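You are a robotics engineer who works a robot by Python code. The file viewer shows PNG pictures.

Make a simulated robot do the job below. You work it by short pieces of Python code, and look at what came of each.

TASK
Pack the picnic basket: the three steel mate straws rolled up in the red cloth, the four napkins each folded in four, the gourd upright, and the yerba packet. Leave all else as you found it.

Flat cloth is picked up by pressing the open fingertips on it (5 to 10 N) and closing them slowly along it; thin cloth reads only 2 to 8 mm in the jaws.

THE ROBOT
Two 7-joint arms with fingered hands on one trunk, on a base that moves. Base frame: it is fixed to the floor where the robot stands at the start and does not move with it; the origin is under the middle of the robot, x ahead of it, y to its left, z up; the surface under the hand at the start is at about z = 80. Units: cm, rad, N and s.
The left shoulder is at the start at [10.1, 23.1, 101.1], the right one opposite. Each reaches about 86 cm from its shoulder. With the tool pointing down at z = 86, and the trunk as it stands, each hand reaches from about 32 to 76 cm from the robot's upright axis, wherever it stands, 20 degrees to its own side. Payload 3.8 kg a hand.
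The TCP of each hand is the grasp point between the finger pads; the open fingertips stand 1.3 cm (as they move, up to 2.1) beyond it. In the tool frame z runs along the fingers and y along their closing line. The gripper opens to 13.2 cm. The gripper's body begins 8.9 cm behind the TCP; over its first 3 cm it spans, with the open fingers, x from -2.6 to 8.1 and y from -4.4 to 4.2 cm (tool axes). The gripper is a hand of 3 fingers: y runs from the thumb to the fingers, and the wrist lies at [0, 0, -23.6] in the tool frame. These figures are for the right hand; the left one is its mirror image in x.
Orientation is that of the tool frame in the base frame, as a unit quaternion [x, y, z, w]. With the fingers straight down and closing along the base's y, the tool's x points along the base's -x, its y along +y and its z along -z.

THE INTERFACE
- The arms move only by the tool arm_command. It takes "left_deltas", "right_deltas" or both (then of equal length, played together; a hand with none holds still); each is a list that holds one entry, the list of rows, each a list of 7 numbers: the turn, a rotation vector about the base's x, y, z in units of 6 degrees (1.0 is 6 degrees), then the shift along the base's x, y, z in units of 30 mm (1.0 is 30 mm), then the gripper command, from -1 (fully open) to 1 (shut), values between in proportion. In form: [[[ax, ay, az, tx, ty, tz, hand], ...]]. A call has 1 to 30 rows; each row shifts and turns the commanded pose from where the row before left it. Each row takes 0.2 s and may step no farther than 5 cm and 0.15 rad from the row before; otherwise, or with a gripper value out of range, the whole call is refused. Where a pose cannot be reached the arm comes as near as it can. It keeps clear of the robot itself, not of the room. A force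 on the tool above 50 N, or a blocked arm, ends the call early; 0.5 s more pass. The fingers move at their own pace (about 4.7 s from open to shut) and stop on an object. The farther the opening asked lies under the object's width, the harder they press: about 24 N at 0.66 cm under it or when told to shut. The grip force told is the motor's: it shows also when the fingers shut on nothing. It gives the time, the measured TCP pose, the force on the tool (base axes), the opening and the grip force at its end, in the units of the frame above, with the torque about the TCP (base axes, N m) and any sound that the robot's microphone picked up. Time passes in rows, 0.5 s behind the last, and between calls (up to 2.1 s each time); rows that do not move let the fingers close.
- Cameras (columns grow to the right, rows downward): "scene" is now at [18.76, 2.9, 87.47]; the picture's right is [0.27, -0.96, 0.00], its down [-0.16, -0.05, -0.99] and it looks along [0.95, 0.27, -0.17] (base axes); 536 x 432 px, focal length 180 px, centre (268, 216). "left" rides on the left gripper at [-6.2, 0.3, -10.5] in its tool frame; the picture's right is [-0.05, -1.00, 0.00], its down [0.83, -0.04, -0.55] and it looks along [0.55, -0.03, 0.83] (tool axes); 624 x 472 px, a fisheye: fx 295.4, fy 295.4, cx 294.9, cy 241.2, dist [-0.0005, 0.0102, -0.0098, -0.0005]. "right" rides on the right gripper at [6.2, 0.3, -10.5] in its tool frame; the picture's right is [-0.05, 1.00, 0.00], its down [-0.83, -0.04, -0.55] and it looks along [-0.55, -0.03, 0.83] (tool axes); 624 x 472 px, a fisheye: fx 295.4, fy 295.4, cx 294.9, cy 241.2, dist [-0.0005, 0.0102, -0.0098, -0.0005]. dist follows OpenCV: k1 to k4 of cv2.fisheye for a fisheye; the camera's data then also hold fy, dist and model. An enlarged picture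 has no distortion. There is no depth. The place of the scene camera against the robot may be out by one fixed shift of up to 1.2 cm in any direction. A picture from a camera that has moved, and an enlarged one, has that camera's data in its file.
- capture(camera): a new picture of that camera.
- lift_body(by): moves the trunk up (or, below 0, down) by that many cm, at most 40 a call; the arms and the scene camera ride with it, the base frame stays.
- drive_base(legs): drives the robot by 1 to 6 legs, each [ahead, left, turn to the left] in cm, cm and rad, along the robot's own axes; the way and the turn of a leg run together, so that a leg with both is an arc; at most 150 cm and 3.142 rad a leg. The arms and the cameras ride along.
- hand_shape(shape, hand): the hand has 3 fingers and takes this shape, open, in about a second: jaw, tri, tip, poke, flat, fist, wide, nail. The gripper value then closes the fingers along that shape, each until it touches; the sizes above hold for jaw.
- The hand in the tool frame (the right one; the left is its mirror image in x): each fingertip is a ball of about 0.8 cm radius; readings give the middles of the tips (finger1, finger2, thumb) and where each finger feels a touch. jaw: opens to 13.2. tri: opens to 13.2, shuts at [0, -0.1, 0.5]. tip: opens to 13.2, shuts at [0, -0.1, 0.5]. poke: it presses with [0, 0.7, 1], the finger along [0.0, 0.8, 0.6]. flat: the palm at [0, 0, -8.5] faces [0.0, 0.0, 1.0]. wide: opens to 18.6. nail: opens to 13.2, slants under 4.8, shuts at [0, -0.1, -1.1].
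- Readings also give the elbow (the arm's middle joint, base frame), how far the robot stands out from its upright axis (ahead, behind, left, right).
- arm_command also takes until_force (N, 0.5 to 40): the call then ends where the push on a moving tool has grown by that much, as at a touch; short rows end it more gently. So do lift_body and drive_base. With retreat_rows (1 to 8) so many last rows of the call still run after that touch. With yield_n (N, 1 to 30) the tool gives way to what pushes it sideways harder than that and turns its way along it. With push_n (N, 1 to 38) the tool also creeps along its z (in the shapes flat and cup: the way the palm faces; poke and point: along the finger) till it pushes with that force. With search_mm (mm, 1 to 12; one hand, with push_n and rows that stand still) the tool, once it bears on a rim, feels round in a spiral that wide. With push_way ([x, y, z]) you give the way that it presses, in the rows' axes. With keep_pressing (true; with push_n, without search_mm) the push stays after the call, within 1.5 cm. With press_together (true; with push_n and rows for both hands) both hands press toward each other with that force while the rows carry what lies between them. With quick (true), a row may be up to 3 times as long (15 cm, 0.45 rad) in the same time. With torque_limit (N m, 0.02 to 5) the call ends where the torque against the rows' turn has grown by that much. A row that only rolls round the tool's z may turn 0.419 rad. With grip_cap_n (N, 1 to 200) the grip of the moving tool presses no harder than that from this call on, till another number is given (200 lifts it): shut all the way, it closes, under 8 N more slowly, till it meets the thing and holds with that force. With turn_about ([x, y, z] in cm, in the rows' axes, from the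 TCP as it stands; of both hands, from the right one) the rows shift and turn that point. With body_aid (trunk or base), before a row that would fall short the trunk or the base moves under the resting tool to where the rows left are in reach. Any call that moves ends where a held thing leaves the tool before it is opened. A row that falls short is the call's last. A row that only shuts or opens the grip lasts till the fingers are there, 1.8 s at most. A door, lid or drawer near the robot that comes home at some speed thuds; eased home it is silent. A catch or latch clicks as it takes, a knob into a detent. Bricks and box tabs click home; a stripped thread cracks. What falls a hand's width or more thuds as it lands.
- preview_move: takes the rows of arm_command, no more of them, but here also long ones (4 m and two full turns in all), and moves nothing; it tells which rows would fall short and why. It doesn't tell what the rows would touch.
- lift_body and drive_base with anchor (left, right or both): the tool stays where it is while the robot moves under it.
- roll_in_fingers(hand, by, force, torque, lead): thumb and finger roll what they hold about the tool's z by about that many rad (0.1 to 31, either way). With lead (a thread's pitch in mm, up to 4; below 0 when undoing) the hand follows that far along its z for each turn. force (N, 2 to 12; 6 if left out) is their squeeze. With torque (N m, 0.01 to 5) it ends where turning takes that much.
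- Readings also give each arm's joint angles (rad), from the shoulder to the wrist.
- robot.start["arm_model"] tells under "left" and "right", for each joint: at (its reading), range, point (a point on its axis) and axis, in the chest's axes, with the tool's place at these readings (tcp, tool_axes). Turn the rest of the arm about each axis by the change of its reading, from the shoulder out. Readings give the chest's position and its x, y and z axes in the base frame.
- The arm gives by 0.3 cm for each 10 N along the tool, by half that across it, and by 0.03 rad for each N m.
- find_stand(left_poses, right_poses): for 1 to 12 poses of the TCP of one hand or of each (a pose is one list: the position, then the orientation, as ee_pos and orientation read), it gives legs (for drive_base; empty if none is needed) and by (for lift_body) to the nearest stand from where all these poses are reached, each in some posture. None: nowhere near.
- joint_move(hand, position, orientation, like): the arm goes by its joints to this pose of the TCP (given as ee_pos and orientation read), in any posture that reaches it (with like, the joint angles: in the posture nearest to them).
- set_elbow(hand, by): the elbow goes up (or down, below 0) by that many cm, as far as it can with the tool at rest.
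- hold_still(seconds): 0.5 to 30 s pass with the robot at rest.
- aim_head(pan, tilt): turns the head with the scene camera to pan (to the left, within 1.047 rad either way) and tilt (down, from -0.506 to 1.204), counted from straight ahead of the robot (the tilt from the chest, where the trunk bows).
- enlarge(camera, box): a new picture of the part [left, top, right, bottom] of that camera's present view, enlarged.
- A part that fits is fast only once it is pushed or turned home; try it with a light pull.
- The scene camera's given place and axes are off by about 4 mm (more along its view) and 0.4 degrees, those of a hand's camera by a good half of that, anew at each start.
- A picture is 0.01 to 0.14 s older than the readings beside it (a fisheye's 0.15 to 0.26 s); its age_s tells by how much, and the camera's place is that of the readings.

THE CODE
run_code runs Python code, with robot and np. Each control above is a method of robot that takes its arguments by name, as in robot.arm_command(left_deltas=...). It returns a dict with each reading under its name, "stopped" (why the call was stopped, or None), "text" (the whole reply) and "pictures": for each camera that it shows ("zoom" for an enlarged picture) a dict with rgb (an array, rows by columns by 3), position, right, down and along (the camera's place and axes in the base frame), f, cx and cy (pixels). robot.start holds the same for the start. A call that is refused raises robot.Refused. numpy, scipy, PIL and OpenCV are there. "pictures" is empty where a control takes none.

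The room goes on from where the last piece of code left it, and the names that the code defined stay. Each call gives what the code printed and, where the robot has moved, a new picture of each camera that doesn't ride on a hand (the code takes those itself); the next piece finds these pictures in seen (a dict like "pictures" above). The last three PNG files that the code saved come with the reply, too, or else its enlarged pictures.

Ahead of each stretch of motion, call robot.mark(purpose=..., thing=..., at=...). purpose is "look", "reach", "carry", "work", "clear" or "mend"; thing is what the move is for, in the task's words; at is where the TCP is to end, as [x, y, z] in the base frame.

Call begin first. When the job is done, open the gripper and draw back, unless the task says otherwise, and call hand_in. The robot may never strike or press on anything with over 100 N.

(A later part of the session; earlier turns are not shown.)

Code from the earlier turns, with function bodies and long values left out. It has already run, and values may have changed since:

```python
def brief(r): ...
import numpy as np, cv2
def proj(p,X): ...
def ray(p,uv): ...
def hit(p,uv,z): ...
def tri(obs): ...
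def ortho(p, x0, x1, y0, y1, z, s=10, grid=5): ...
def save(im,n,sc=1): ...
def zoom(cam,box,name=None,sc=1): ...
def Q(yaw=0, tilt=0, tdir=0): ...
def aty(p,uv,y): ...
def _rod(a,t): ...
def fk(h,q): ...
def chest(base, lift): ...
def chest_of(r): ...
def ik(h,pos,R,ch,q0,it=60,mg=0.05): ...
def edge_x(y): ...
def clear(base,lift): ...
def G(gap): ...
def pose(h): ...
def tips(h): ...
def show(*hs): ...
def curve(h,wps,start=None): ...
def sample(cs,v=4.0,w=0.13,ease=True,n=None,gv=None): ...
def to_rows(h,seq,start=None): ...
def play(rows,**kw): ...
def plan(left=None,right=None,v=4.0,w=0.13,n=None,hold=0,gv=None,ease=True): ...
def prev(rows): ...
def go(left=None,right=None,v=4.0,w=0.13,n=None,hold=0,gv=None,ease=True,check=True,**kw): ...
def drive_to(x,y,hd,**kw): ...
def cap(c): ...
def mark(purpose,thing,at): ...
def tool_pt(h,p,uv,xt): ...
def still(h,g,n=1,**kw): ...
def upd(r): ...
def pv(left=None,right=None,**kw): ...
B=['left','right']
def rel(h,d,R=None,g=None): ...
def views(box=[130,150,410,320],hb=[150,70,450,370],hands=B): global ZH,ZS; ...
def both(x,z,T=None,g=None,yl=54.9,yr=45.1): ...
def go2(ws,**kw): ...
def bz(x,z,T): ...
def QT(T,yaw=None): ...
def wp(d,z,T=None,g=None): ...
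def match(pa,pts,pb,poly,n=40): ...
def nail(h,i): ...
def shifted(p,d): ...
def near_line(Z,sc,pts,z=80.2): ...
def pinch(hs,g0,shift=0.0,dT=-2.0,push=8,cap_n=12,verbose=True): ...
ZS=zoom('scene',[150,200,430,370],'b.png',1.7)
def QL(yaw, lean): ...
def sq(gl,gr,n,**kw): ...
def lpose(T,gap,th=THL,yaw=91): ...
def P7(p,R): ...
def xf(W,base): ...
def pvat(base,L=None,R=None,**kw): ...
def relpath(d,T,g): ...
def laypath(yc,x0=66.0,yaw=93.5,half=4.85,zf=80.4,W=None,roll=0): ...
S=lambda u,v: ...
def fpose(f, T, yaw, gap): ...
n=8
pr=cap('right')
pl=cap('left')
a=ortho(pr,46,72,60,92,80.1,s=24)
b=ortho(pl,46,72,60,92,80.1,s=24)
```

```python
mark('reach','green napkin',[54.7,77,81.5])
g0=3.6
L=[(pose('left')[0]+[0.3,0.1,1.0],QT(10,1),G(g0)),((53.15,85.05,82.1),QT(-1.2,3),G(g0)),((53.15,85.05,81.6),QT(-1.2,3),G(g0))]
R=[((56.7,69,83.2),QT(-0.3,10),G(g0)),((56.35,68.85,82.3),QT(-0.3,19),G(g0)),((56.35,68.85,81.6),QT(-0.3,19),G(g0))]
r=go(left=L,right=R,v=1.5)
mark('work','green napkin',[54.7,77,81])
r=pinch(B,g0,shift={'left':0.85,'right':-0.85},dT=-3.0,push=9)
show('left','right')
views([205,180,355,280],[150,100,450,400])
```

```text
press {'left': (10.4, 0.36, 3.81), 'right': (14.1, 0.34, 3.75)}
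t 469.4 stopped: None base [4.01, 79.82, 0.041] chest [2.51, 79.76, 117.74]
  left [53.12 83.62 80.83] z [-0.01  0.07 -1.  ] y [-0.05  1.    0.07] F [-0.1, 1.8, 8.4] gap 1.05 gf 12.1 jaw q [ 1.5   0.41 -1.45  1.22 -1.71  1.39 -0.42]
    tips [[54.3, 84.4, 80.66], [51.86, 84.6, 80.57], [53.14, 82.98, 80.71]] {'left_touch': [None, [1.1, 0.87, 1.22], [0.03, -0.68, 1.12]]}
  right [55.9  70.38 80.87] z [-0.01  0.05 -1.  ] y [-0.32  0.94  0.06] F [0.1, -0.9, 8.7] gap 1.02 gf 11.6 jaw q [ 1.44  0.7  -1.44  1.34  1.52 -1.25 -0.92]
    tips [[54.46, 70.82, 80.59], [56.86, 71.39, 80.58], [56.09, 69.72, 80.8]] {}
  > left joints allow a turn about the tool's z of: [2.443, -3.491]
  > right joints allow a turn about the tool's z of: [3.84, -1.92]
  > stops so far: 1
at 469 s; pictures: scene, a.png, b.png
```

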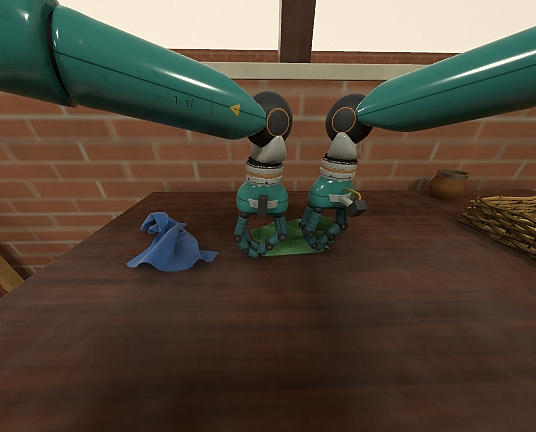

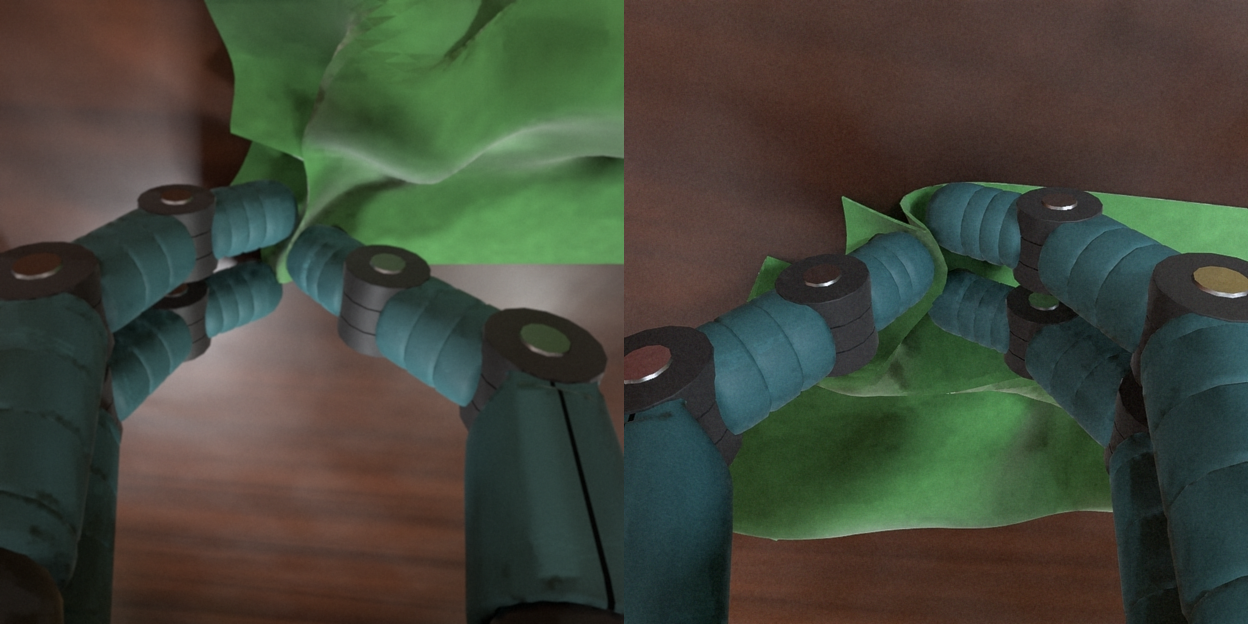

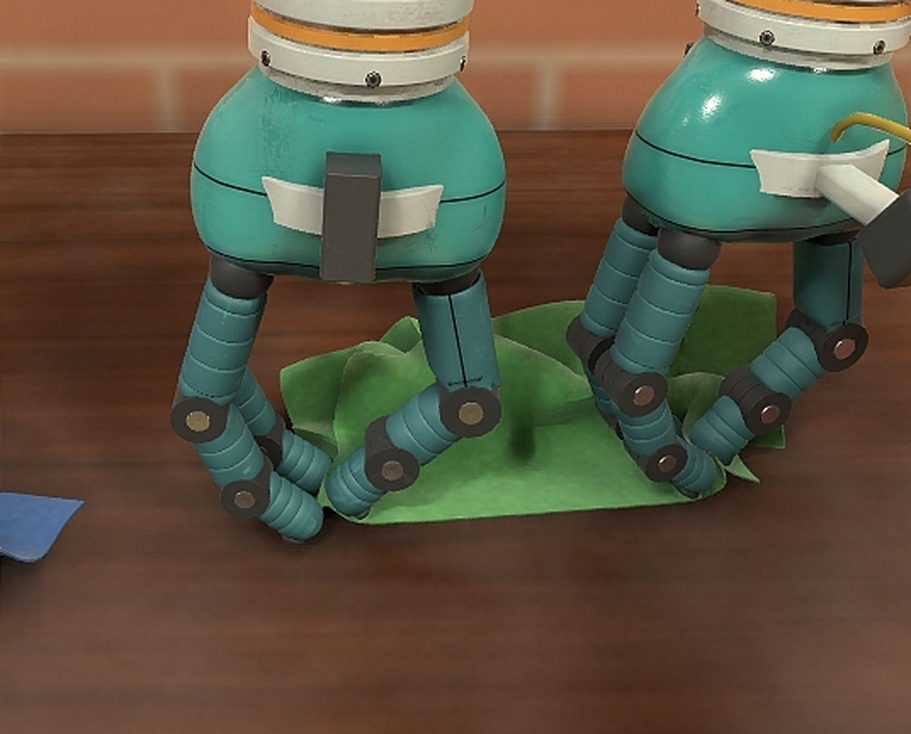

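```python
import inspect
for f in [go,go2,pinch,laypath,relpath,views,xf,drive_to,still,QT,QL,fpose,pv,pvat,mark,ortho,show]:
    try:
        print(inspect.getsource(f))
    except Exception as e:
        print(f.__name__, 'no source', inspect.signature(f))
show('left','right')
```

```text
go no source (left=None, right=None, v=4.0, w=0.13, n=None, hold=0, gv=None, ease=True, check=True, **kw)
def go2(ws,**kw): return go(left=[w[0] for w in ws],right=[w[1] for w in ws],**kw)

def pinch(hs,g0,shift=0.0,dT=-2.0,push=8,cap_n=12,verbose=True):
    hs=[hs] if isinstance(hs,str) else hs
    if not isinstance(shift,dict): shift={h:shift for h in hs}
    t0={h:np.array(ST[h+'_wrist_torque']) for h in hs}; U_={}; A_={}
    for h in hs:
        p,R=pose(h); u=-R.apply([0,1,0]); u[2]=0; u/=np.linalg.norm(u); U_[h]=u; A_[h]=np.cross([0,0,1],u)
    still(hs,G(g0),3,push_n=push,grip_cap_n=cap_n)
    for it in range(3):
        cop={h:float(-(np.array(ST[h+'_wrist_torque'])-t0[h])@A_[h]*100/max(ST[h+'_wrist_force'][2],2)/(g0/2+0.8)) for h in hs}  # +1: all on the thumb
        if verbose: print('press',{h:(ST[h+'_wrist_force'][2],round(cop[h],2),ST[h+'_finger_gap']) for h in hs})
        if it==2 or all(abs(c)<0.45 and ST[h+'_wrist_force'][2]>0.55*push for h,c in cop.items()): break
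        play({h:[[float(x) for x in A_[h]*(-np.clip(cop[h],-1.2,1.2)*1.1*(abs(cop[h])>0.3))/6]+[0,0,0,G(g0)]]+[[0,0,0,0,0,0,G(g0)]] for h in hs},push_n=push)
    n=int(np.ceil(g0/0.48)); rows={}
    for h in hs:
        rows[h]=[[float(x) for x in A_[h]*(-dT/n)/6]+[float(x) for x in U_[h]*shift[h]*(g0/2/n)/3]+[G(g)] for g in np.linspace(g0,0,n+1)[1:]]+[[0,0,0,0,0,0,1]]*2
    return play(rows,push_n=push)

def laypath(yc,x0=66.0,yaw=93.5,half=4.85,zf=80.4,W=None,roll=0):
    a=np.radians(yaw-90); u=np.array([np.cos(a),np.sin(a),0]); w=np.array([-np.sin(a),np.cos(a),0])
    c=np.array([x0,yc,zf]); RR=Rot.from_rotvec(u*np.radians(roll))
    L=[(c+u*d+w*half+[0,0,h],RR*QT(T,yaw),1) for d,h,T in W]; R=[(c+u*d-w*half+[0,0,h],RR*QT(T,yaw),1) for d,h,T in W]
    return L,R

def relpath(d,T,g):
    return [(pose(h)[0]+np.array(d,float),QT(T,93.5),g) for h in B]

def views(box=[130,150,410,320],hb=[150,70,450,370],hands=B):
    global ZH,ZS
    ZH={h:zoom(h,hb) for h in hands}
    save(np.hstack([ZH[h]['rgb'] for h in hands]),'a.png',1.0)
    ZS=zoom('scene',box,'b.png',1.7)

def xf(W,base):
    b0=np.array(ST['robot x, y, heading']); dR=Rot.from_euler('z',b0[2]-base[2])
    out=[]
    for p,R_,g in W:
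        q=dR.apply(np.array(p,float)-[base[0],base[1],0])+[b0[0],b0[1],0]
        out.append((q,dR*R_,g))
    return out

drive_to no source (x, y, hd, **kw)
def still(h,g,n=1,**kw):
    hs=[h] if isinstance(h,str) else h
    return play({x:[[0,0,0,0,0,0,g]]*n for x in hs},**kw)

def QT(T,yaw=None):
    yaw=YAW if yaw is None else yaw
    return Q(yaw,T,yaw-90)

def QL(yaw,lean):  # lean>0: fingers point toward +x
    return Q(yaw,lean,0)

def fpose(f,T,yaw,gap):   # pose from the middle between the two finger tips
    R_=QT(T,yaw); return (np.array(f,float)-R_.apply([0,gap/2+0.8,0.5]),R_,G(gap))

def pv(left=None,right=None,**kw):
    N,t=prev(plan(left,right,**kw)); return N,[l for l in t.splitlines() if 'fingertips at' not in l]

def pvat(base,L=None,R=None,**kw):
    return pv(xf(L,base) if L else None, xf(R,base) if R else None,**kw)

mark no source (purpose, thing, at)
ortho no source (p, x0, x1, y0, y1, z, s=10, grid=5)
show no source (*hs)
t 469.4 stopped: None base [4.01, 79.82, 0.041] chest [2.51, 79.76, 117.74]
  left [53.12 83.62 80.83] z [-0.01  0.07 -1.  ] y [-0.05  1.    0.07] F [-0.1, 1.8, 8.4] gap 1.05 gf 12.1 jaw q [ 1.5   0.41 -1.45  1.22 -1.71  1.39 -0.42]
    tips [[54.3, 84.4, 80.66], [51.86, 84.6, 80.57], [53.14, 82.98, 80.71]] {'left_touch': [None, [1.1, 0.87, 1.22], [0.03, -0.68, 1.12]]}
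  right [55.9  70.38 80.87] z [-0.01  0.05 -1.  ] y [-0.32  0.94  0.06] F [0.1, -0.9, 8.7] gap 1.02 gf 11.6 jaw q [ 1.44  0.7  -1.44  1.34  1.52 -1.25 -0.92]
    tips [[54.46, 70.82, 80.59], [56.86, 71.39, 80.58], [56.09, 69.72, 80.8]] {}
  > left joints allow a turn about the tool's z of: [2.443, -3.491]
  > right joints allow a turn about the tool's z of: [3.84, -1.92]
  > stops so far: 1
at 469 s; pictures: none, as the robot has not moved
```

```python
views([130,130,410,320])
pl,Rl=pose('left'); pr,Rr=pose('right')
import inspect
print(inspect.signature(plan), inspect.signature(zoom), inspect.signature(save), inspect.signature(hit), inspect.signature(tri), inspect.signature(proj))
print(robot.preview_move.__doc__)
```

```text
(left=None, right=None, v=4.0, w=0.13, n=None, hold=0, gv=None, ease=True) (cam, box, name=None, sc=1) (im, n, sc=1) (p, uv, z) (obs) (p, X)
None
at 469 s; pictures: a.png, b.png
```

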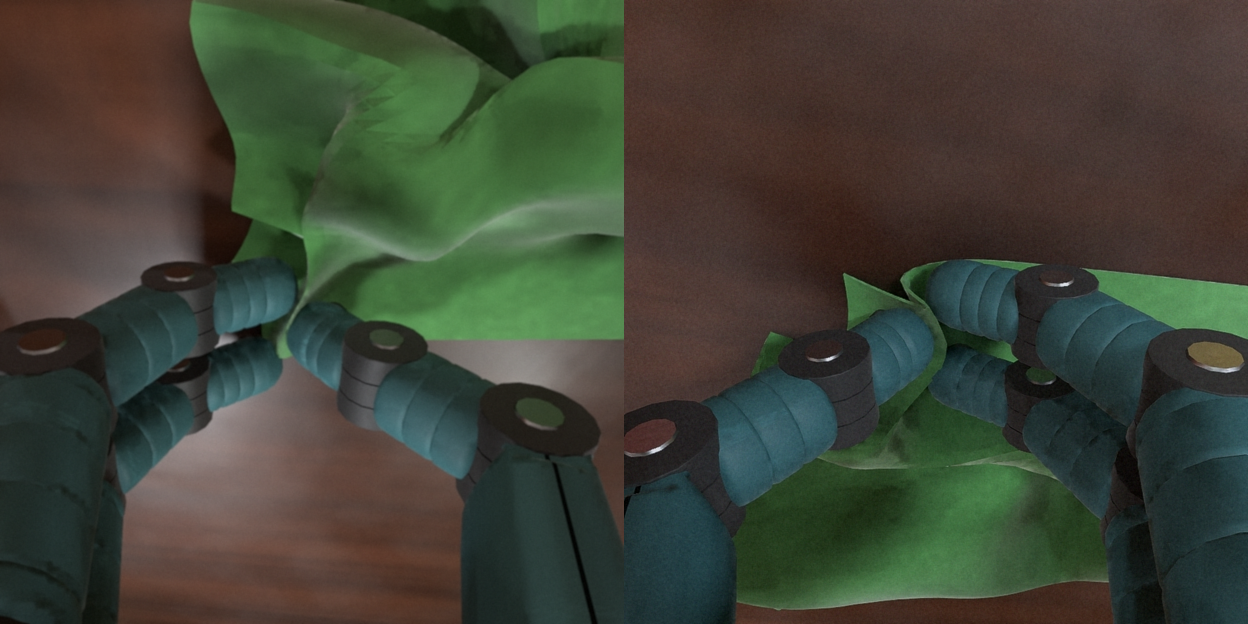

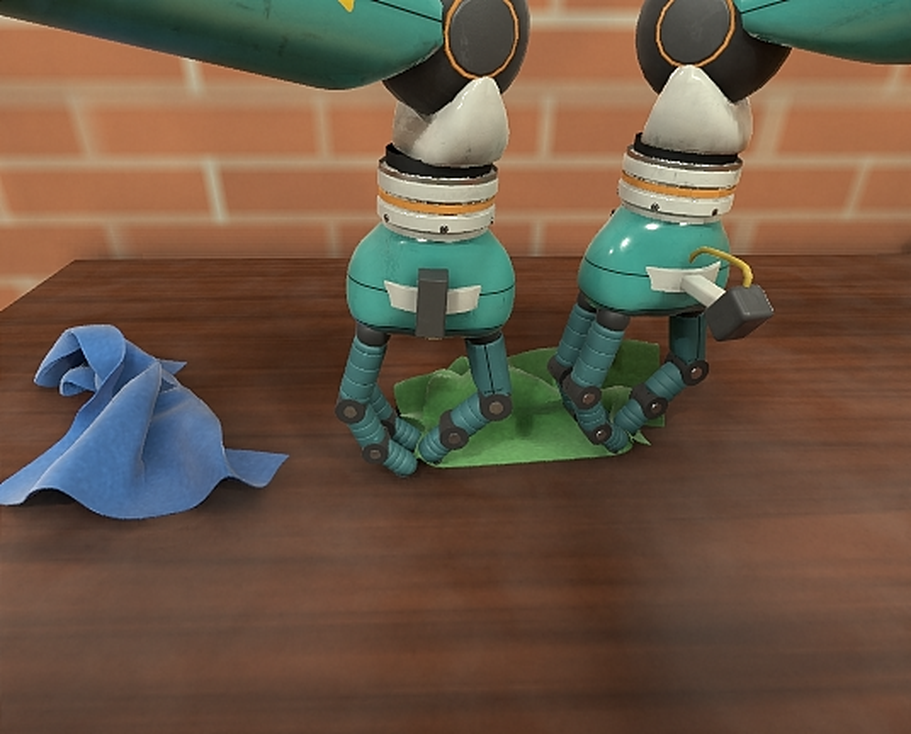

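```python
L=[(pl+[0.2,0,3],Rl,1),((54.5,83.0,93),Q(4,0,0),1),((55.5,82.0,106.5),Q(4,0,0),1)]
R=[(pr+[0.2,0,3],Rr,1),((56.3,69.5,93),Q(12,0,0),1),((56.3,68.5,106.5),Q(4,0,0),1)]
print(pv(L,R,v=2.5))
mark('work','green napkin',[55.5,82,106.5])
go(left=L,right=R,v=2.5)
show('left','right')
views([130,60,410,320])
```

```text
(12, ['every row is in reach'])
t 472.4 stopped: None base [4.01, 79.82, 0.041] chest [2.62, 79.75, 117.77]
  left [ 55.53  81.93 106.07] z [ 0. -0. -1.] y [-0.07  1.   -0.  ] F [0.3, 0.1, -0.4] gap 0.84 gf 12.3 jaw q [ 1.85  0.52 -1.22  1.18 -1.44  1.7  -0.47]
    tips [[56.71, 82.73, 105.77], [54.28, 82.61, 105.74], [55.57, 81.35, 105.95]] {}
  right [ 56.28  68.5  106.14] z [-0.    0.01 -1.  ] y [-0.07  1.    0.01] F [0.2, -0.1, 0.2] gap 0.74 gf 12.5 jaw q [ 1.8   0.87 -1.28  1.41  1.77 -1.67 -0.66]
    tips [[55.06, 69.04, 105.89], [57.46, 69.22, 105.81], [56.33, 67.93, 106.04]] {}
  > left joints allow a turn about the tool's z of: [2.443, -3.491]
  > right joints allow a turn about the tool's z of: [3.665, -2.269]
  > stops so far: 1
at 473 s; pictures: scene, a.png, b.png
```

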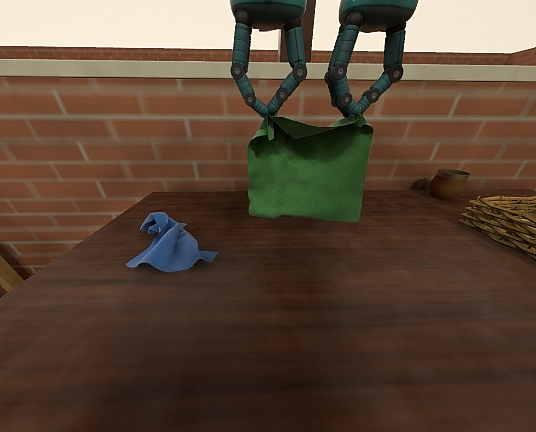

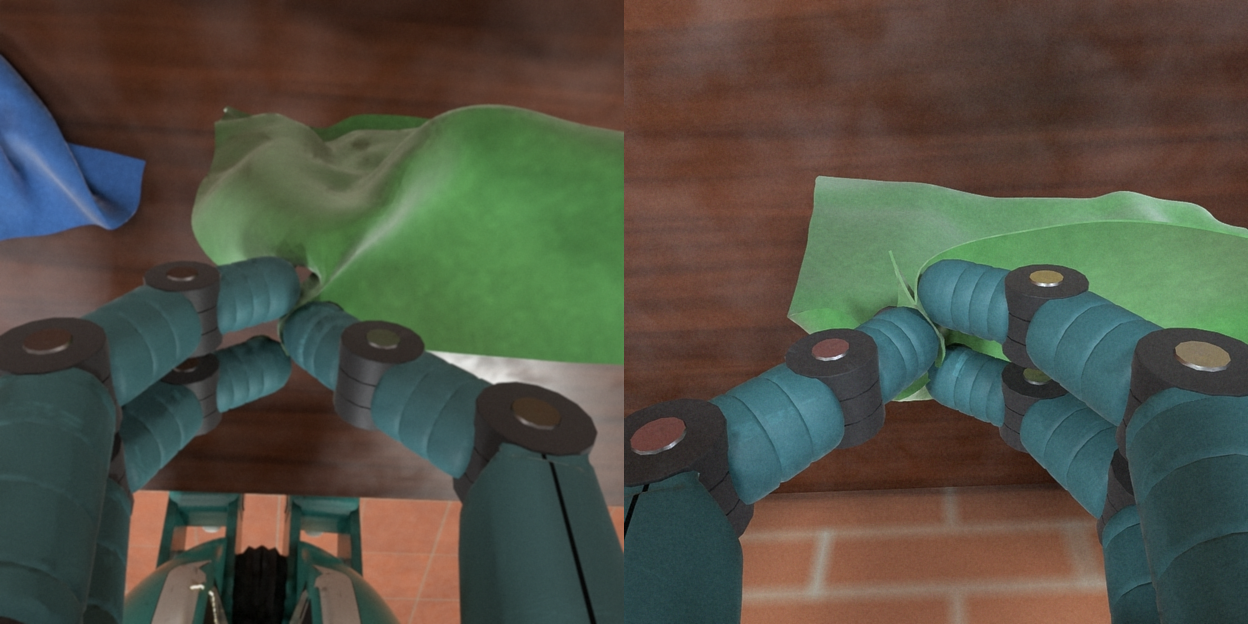

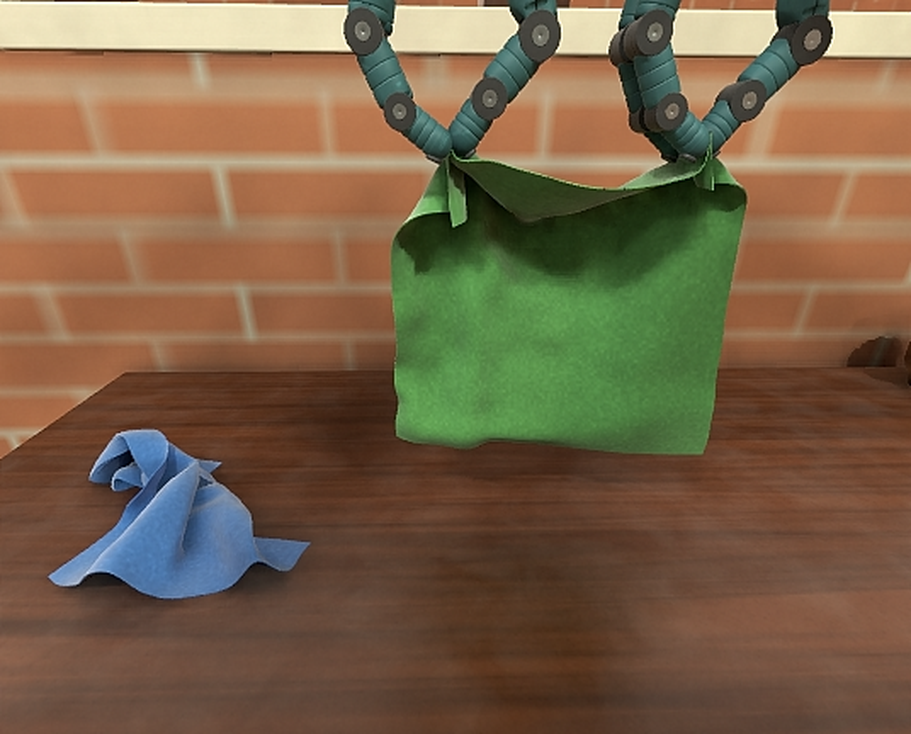

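```python
print(tri([(ZS,np.array([706,454])/1.7),(ZH['right'],(818-624,177))]))
print(tri([(ZS,np.array([397,437])/1.7),(ZH['left'],(216,121))]))
print(tri([(ZS,np.array([397,437])/1.7),(ZH['left'],(226,108))]))
for u in [(397,437),(706,454)]:
    for z in (81,83,85): print(u,z,hit(ZS,np.array(u)/1.7,z))
for h in B: print(h, ZH[h]['position'])
pL=cap('left'); pR=cap('right'); save(np.hstack([pL['rgb'],pR['rgb']]),'a.png',1.0)
```

```text
(array([56.9 , 62.98, 87.04]), array([0.44, 0.44]))
(array([57.63, 86.16, 87.68]), array([0.36, 0.36]))
(array([58.24, 85.98, 87.32]), array([0.08, 0.08]))
(397, 437) 81 [69.98 87.76 81.  ]
(397, 437) 83 [66.27 87.17 83.  ]
(397, 437) 85 [62.55 86.59 85.  ]
(706, 454) 81 [67.7  57.73 81.  ]
(706, 454) 83 [64.17 59.61 83.  ]
(706, 454) 85 [60.65 61.49 85.  ]
left [ 61.7   82.76 116.59]
right [ 50.09  68.32 116.63]
at 475 s; pictures: a.png
```

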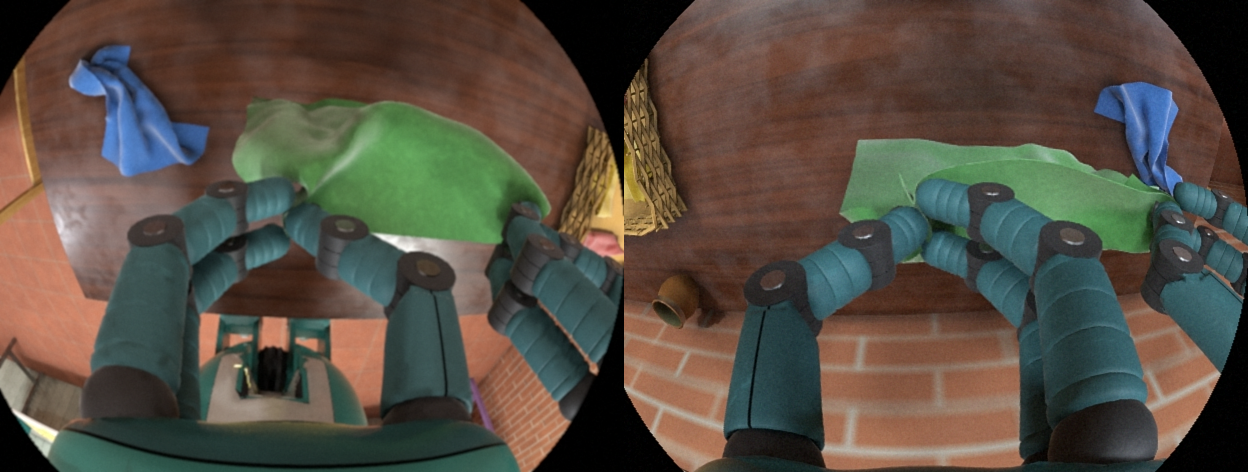

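```python
W=[(58.8,101.0,0.0),(58.6,98.6,0.0),(56.0,95.6,0.1),(52,92,0.2),(47.5,88,0.3),(43,84.6,0.4),(39.6,82.3,0.5)]
yc=75.0
L=[((x-0.3,yc+6.75+s,z),Q(2.5,0,0),1) for x,z,s in W]
R=[((x+0.3,yc-6.75-s,z),Q(2.5,0,0),1) for x,z,s in W]
print(pv(L,R,v=2.2))
```

```text
(17, ['every row is in reach'])
at 475 s; pictures: scene
```

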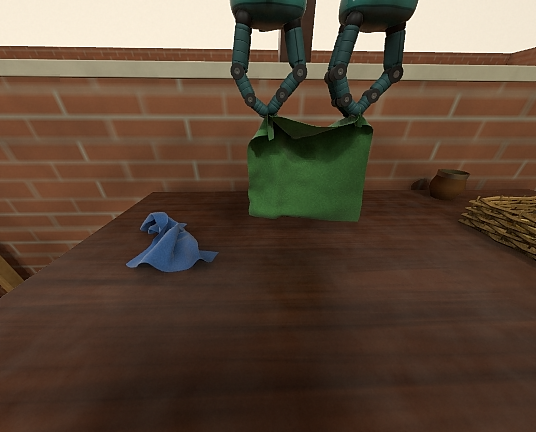

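```python
mark('work','green napkin',[39.3,82.2,82.3])
go(left=L,right=R,v=2.2)
show('left','right')
views([110,140,430,380])
```

```text
t 478.4 stopped: None base [4.01, 79.82, 0.041] chest [2.68, 79.74, 117.69]
  left [39.29 82.25 82.37] z [ 0.    0.01 -1.  ] y [-0.04  1.    0.01] F [0.2, -0.3, -0.3] gap 0.84 gf 12.2 jaw q [ 1.46  0.57 -1.47  1.87 -1.82  1.39  0.05]
    tips [[40.49, 83.01, 82.08], [38.06, 82.98, 82.05], [39.31, 81.67, 82.25]] {}
  right [39.93 67.74 82.39] z [-0.  0. -1.] y [-0.04  1.    0.  ] F [0.5, 0.6, 0.3] gap 0.74 gf 11.7 jaw q [ 1.41  0.95 -1.51  2.08  1.32 -1.28 -0.1 ]
    tips [[38.73, 68.32, 82.13], [41.06, 68.37, 82.16], [39.96, 67.17, 82.29]] {}
  > left joints allow a turn about the tool's z of: [2.967, -3.316]
  > right joints allow a turn about the tool's z of: [3.316, -2.967]
  > stops so far: 1
at 478 s; pictures: scene, a.png, b.png
```

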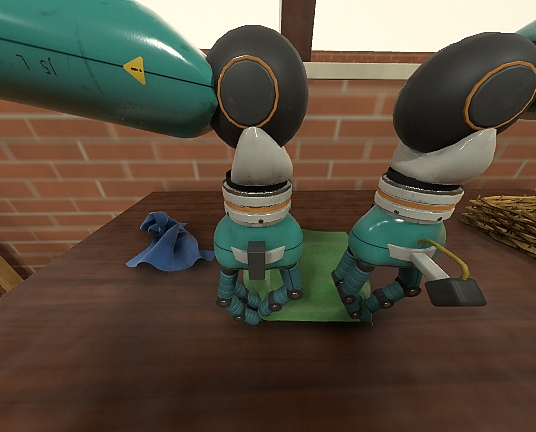

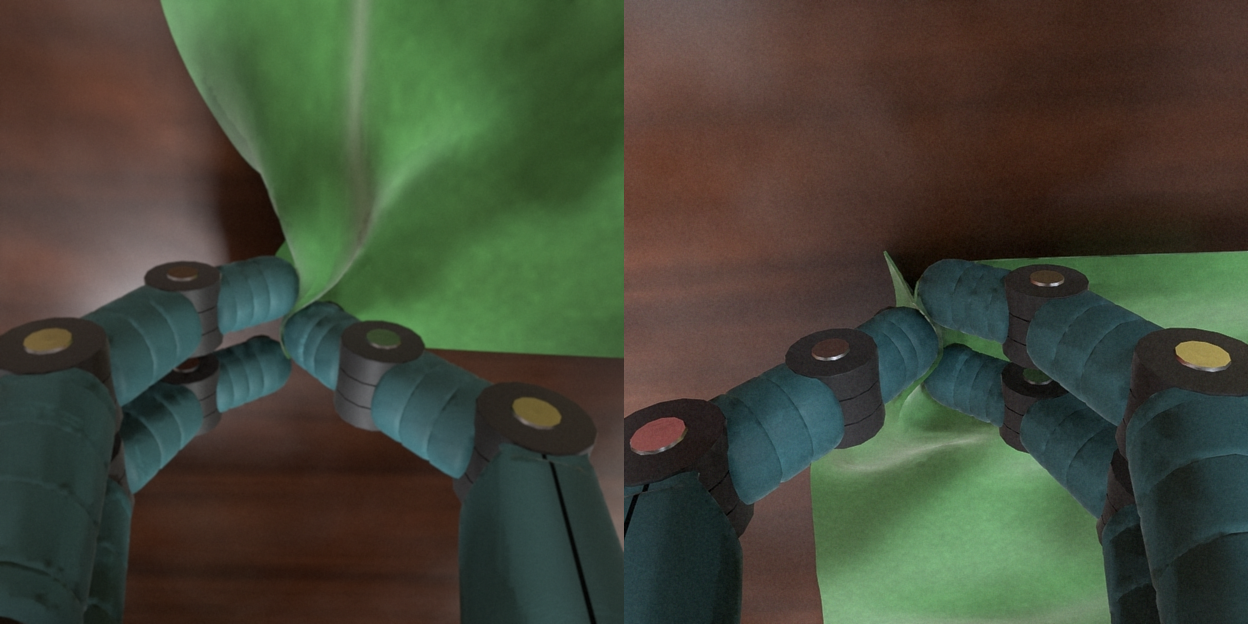

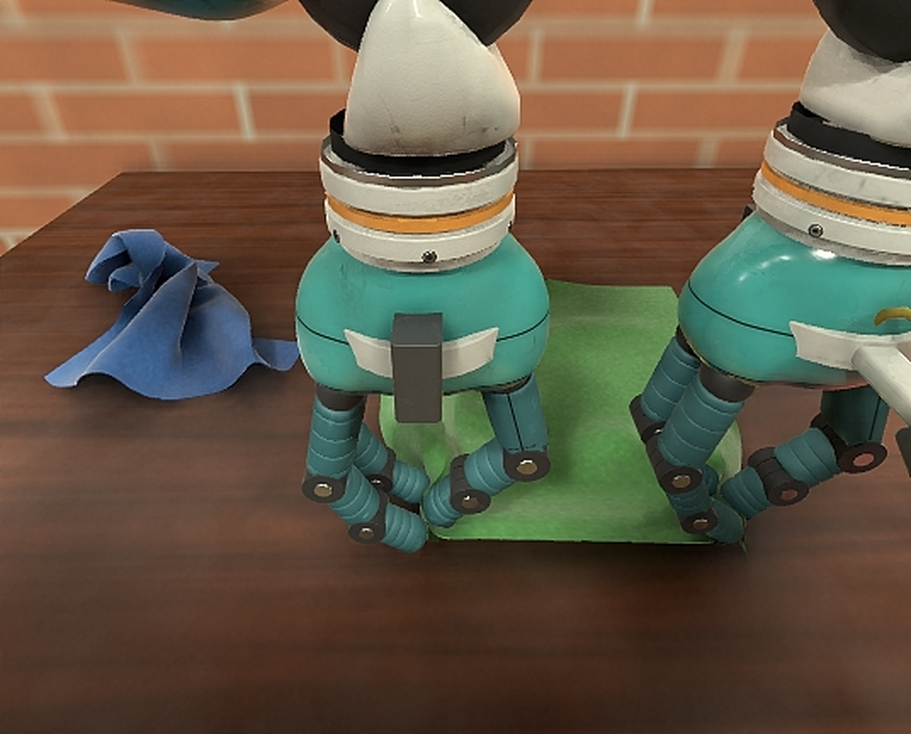

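```python
pl,Rl=pose('left'); pr,Rr=pose('right')
mark('clear','green napkin',pl+[0,1.6,0])
go(left=[(pl+[0,0.4,0],Rl,G(1.2)),(pl+[0,1.6,0],Rl,G(3.7))],right=[(pr+[0,-0.4,0],Rr,G(1.2)),(pr+[0,-1.6,0],Rr,G(3.7))],n=7)
show('left','right')
views([110,140,430,380])
```

```text
t 480.2 stopped: None base [4.01, 79.82, 0.041] chest [2.68, 79.75, 117.69]
  left [39.25 83.93 82.35] z [ 0.    0.01 -1.  ] y [-0.04  1.    0.01] F [0.0, -0.1, 0.5] gap 3.56 gf 0.0 jaw q [ 1.45  0.62 -1.47  1.91 -1.83  1.38  0.04]
    tips [[40.36, 86.58, 81.93], [37.93, 86.48, 81.82], [39.32, 81.16, 81.92]] {}
  right [39.88 66.09 82.34] z [-0.  0. -1.] y [-0.04  1.    0.  ] F [0.4, 0.1, 0.1] gap 3.63 gf 0.1 jaw q [ 1.4   1.   -1.52  2.1   1.32 -1.27 -0.13]
    tips [[38.54, 68.58, 81.78], [41.01, 68.71, 81.86], [39.98, 63.43, 81.94]] {}
  > left joints allow a turn about the tool's z of: [2.967, -3.316]
  > right joints allow a turn about the tool's z of: [3.491, -2.967]
  > stops so far: 1
at 480 s; pictures: scene, a.png, b.png
```

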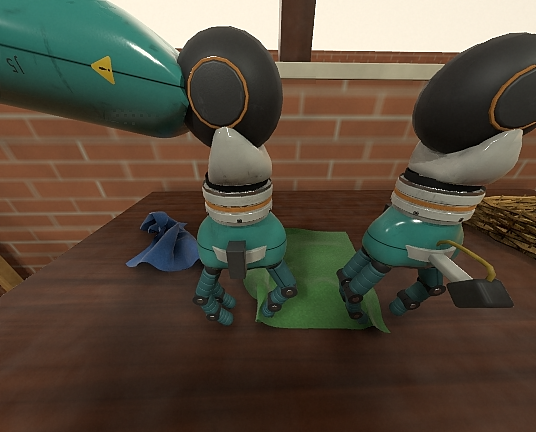

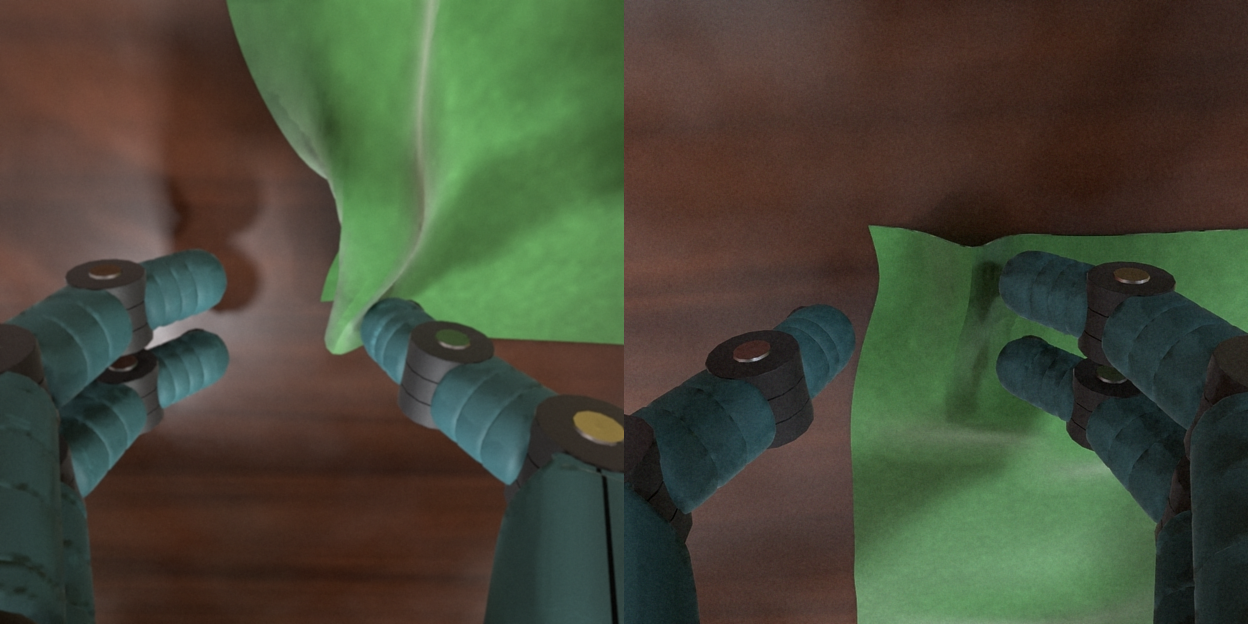

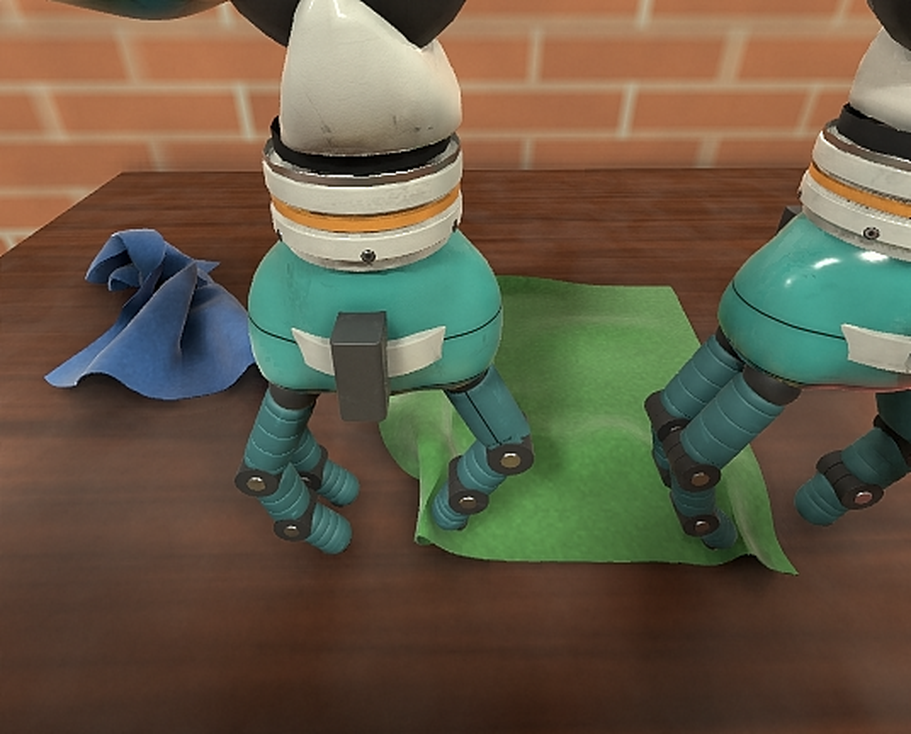

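```python
print('FR',hit(ZS,np.array([672,287])/1.7,79.9),'NR',hit(ZS,np.array([796,573])/1.7,79.9),hit(ZH['right'],(869-624,226),79.9))
pL=cap('left'); pR=cap('right')
a=ortho(pL,32,68,56,96,79.9,s=15); b=ortho(pR,32,68,56,96,79.9,s=15)
save(np.hstack([a,b]),'a.png',1.0)
```

```text
FR [63.55 62.31 79.9 ] NR [39.1  64.78 79.9 ] [37.77 64.68 79.9 ]
at 480 s; pictures: a.png
```

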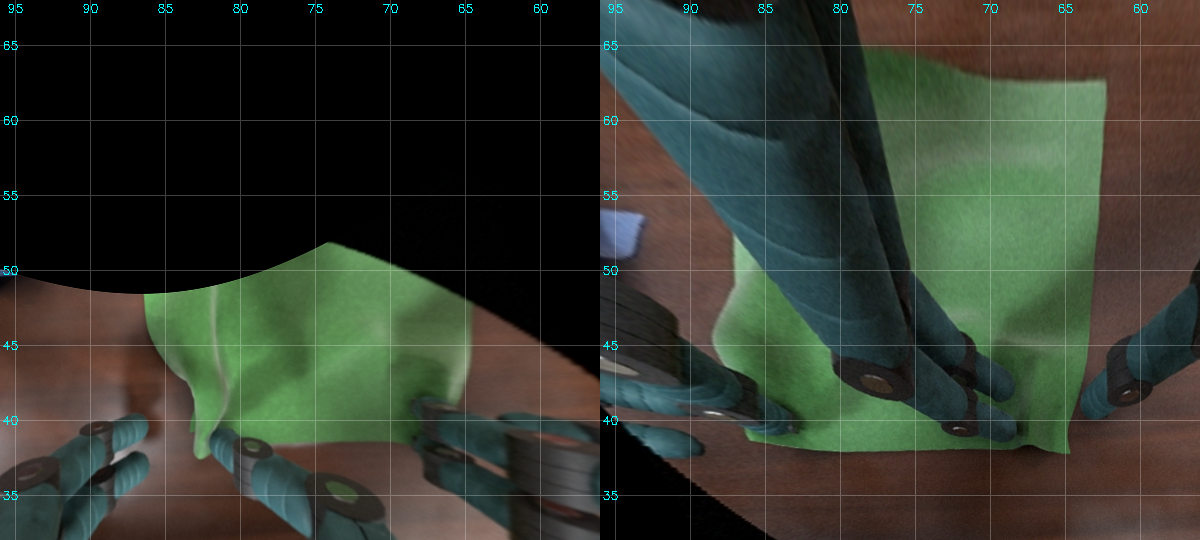

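```python
def fold1paths(far,near,yaw,sh=-10,z=81.6):
    a=np.radians(yaw); w=np.array([-np.sin(a),np.cos(a),0])
    out={}
    for h,c,T0 in (('left',far,-1.2),('right',near,-0.2)):
        c=np.array([c[0],c[1],0.0])
        pre=[(c+[0,0,z+4],QT(T0,yaw),G(3.7)),(c+[0,0,z],QT(T0,yaw),G(3.7))]
        lift=[(c+[0,0,84],QT(-2,yaw),1),(c+w*sh*0.45+[0,0,90.5],QT(-1,yaw),1),(c+w*sh+[0,0,93.6],QT(0,yaw),1)]
        sw=[(c+w*(sh+d)+[0,0,zz],QT(T,yaw),1) for d,zz,T in [(2.8,91.6,2),(6.5,88.8,8),(10.5,85.6,16),(13.5,83.1,22),(14.8,82.0,24)]]
        out[h]=(pre,lift,sw)
    return out
FP=fold1paths((61.2,74.85),(40.5,76.25),-3.9,sh=-7)
pl,Rl=pose('left'); pr,Rr=pose('right')
L0=[(pl+[0,0,4],Rl,G(3.7)),((52,83,88),Rl,G(3.7))]; R0=[(pr+[0,0,4],Rr,G(3.7)),((39,69,87),Rr,G(3.7))]
for base in [(4.01,79.82,0.041),(6,78,0.0),(6.5,74,0.0)]:
    for k in range(3):
        L=L0+sum([FP['left'][i] for i in range(k+1)],[]); R=R0+sum([FP['right'][i] for i in range(k+1)],[])
        print(base,k,pvat(base,L,R,v=5))
```

```text
(4.01, 79.82, 0.041) 0 (8, ['left hand would fall short: row 7, 8 (row 7: the arm is stretched; short by 1.6 cm and 0.017 rad; the last pose is in reach with the trunk moved by -10.0 cm; with body_aid the robot looks for a place from which the rows are in reach)'])
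(4.01, 79.82, 0.041) 1 (11, ['left hand would fall short: row 7, 10, 11 (row 7: the arm is stretched; short by 1.6 cm and 0.017 rad; the last pose is in reach with the trunk moved by -5.0 cm; with body_aid the robot looks for a place from which the rows are in reach)'])
(4.01, 79.82, 0.041) 2 (15, ['left hand would fall short: row 7, 10 (row 7: the arm is stretched; short by 1.6 cm and 0.017 rad; another posture of the arm reaches the last pose; with body_aid the robot looks for a place from which the rows are in reach)'])
(6, 78, 0.0) 0 (9, ['every row is in reach'])
(6, 78, 0.0) 1 (12, ['every row is in reach'])
(6, 78, 0.0) 2 (16, ['every row is in reach'])
(6.5, 74, 0.0) 0 (9, ['every row is in reach'])
(6.5, 74, 0.0) 1 (12, ['every row is in reach'])
(6.5, 74, 0.0) 2 (16, ['every row is in reach'])
at 480 s; pictures: scene
```

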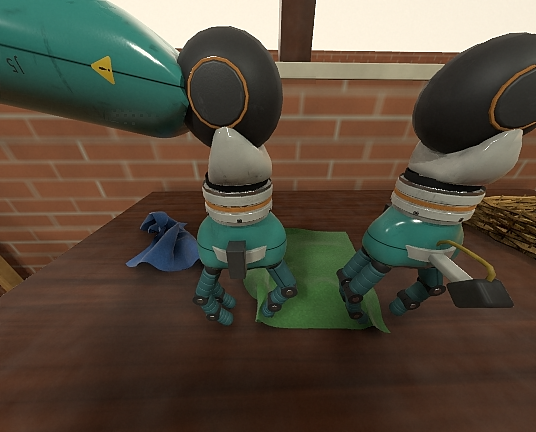

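```python
BB=(6.3,75.5,0.0)
print(clear(BB,18))
Lp=xf([(FP['left'][0][0][0]+[0,0,1],)+FP['left'][0][0][1:]],BB); Rp=xf([(FP['right'][0][0][0]+[0,0,1],)+FP['right'][0][0][1:]],BB)
print(Lp[0][0],Rp[0][0])
L=[(pl+[0.3,0,3.5],Rl,G(3.7)),((50,85,87.5),Rl,G(3.7))]+Lp
R=[(pr+[0,0,3.5],Rr,G(3.7)),((38.5,69,86.6),Rr,G(3.7))]+Rp
print(pv(L,R,v=3.5))
```

```text
7.887835822798024
[58.89 81.42 86.6 ] [38.15 81.97 86.6 ]
(9, ['every row is in reach'])
at 480 s; pictures: scene
```

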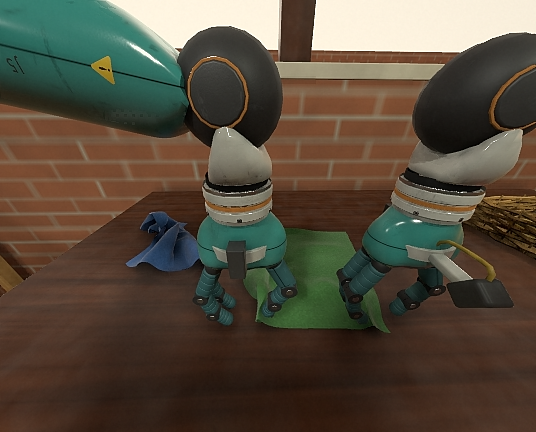

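```python
BB=(6.0,77.0,0.0)
Lp=xf([(FP['left'][0][0][0]+[0,0,1],)+FP['left'][0][0][1:]],BB); Rp=xf([(FP['right'][0][0][0]+[0,0,1],)+FP['right'][0][0][1:]],BB)
L=[(pl+[0.3,0,3.5],Rl,G(3.7)),((50,84.5,87.5),Rl,G(3.7))]+Lp
R=[(pr+[0,0,3.5],Rr,G(3.7)),((38.8,69,86.6),Rr,G(3.7))]+Rp
mark('reach','green napkin',[61.2,74.85,86.6])
go(left=L,right=R,v=3.5)
drive_to(*BB)
show('left','right')
pL=cap('left'); pR=cap('right'); pS=zoom('scene',[110,140,430,380],'b.png',1.7)
a=ortho(pL,32,68,56,96,79.9,s=15); b=ortho(pR,32,68,56,96,79.9,s=15)
save(np.hstack([a,b]),'a.png',1.0)
```

```text
t 483.6 stopped: None base [5.81, 77.15, 0.002] chest [4.57, 76.83, 117.76]
  left [61.21 74.76 86.52] z [-0.    0.02 -1.  ] y [0.06 1.   0.02] F [0.1, -0.3, 0.1] gap 3.56 gf 0.1 jaw q [ 1.62  0.25 -1.37  0.82 -1.61  1.43 -0.74]
    tips [[62.57, 77.3, 86.12], [60.15, 77.43, 86.02], [61.05, 71.94, 86.05]] {}
  right [40.51 76.23 86.51] z [ 0.  0. -1.] y [0.06 1.   0.  ] F [0.3, -0.2, 0.5] gap 3.66 gf 0.1 jaw q [ 1.55  0.59 -1.45  1.93  1.41 -1.4   0.16]
    tips [[39.43, 78.85, 85.94], [41.86, 78.84, 86.09], [40.35, 73.58, 86.11]] {}
  > stops so far: 1
at 484 s; pictures: scene, b.png, a.png
```

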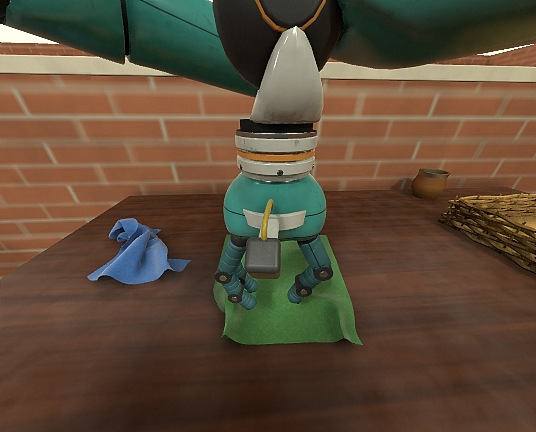

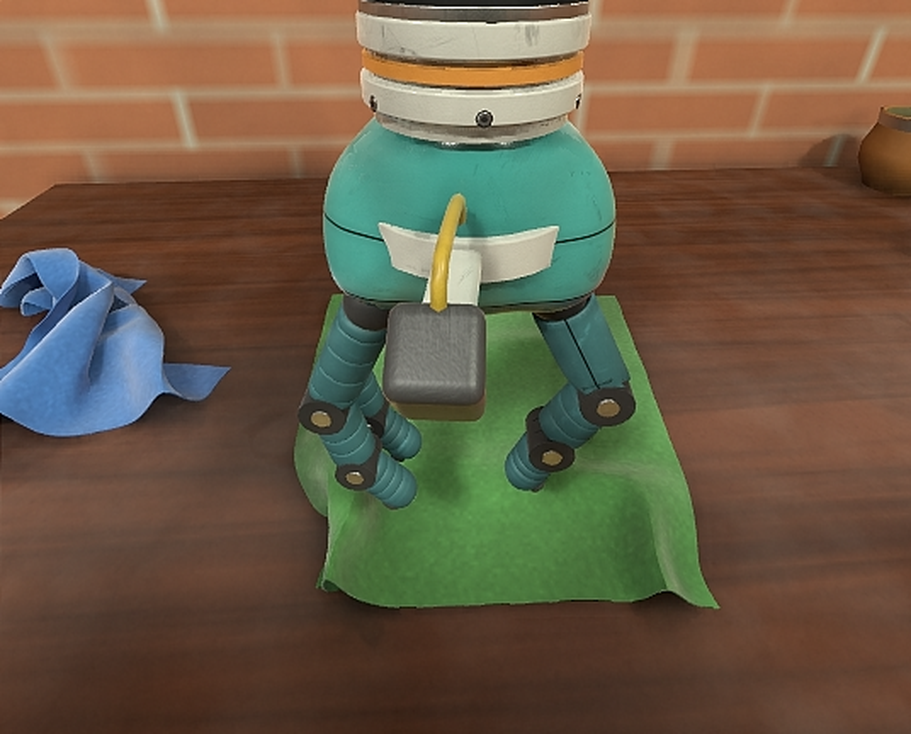

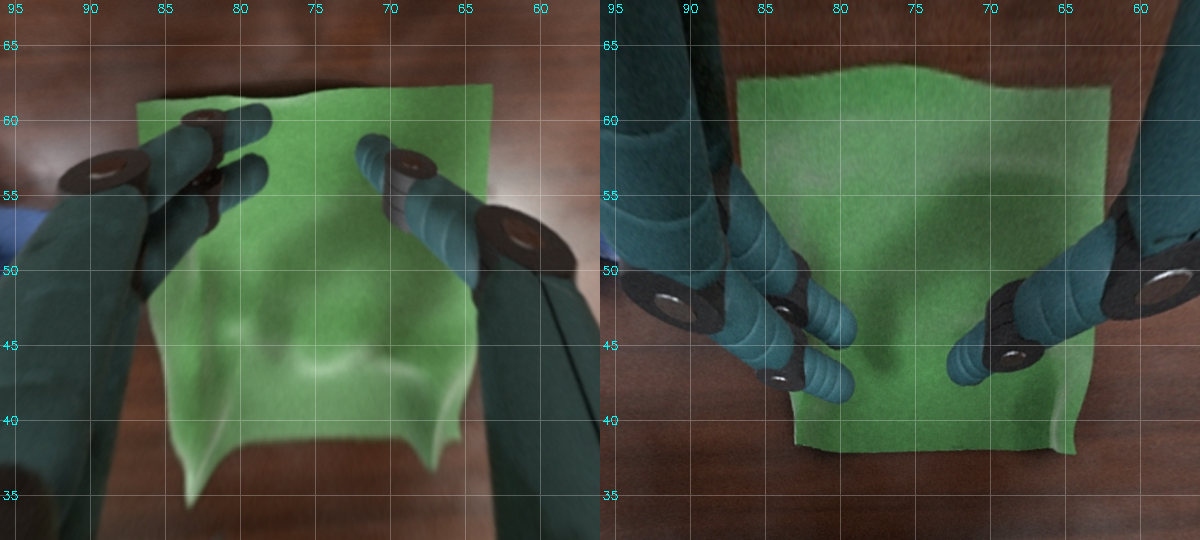

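```python
FP=fold1paths((59.75,75.05),(40.0,75.5),-1.5,sh=-7)
mark('reach','green napkin',[59.75,75.05,81.6])
go(left=[FP['left'][0][1]],right=[FP['right'][0][1]],v=2.5)
mark('work','green napkin',[59.75,75.05,80.9])
pinch(B,3.7,shift=0,dT=-3,push=9)
show('left','right')
views([110,140,430,380])
```

```text
press {'left': (12.6, -0.12, 3.72), 'right': (11.6, 0.06, 3.78)}
t 488.5 stopped: None base [5.81, 77.14, 0.002] chest [4.42, 76.93, 117.78]
  left [59.74 75.1  80.86] z [ 0.    0.07 -1.  ] y [0.03 1.   0.07] F [-0.7, -0.1, 10.2] gap 0.9 gf 11.7 jaw q [ 1.55  0.19 -1.43  0.79 -1.67  1.38 -0.67]
    tips [[61.02, 75.97, 80.6], [58.55, 76.02, 80.6], [59.69, 74.42, 80.73]] {'left_touch': [None, None, [0.41, -0.72, 1.22]]}
  right [39.98 75.57 81.03] z [ 0.    0.06 -1.  ] y [0.03 1.   0.06] F [0.8, -0.7, 8.8] gap 0.84 gf 11.9 jaw q [ 1.44  0.61 -1.51  1.93  1.28 -1.29  0.11]
    tips [[38.85, 76.38, 80.7], [41.2, 76.37, 80.81], [39.96, 74.85, 80.88]] {}
  > left joints allow a turn about the tool's z of: [2.269, -3.665]
  > right joints allow a turn about the tool's z of: [3.316, -3.142]
  > stops so far: 1
at 488 s; pictures: scene, a.png, b.png
```

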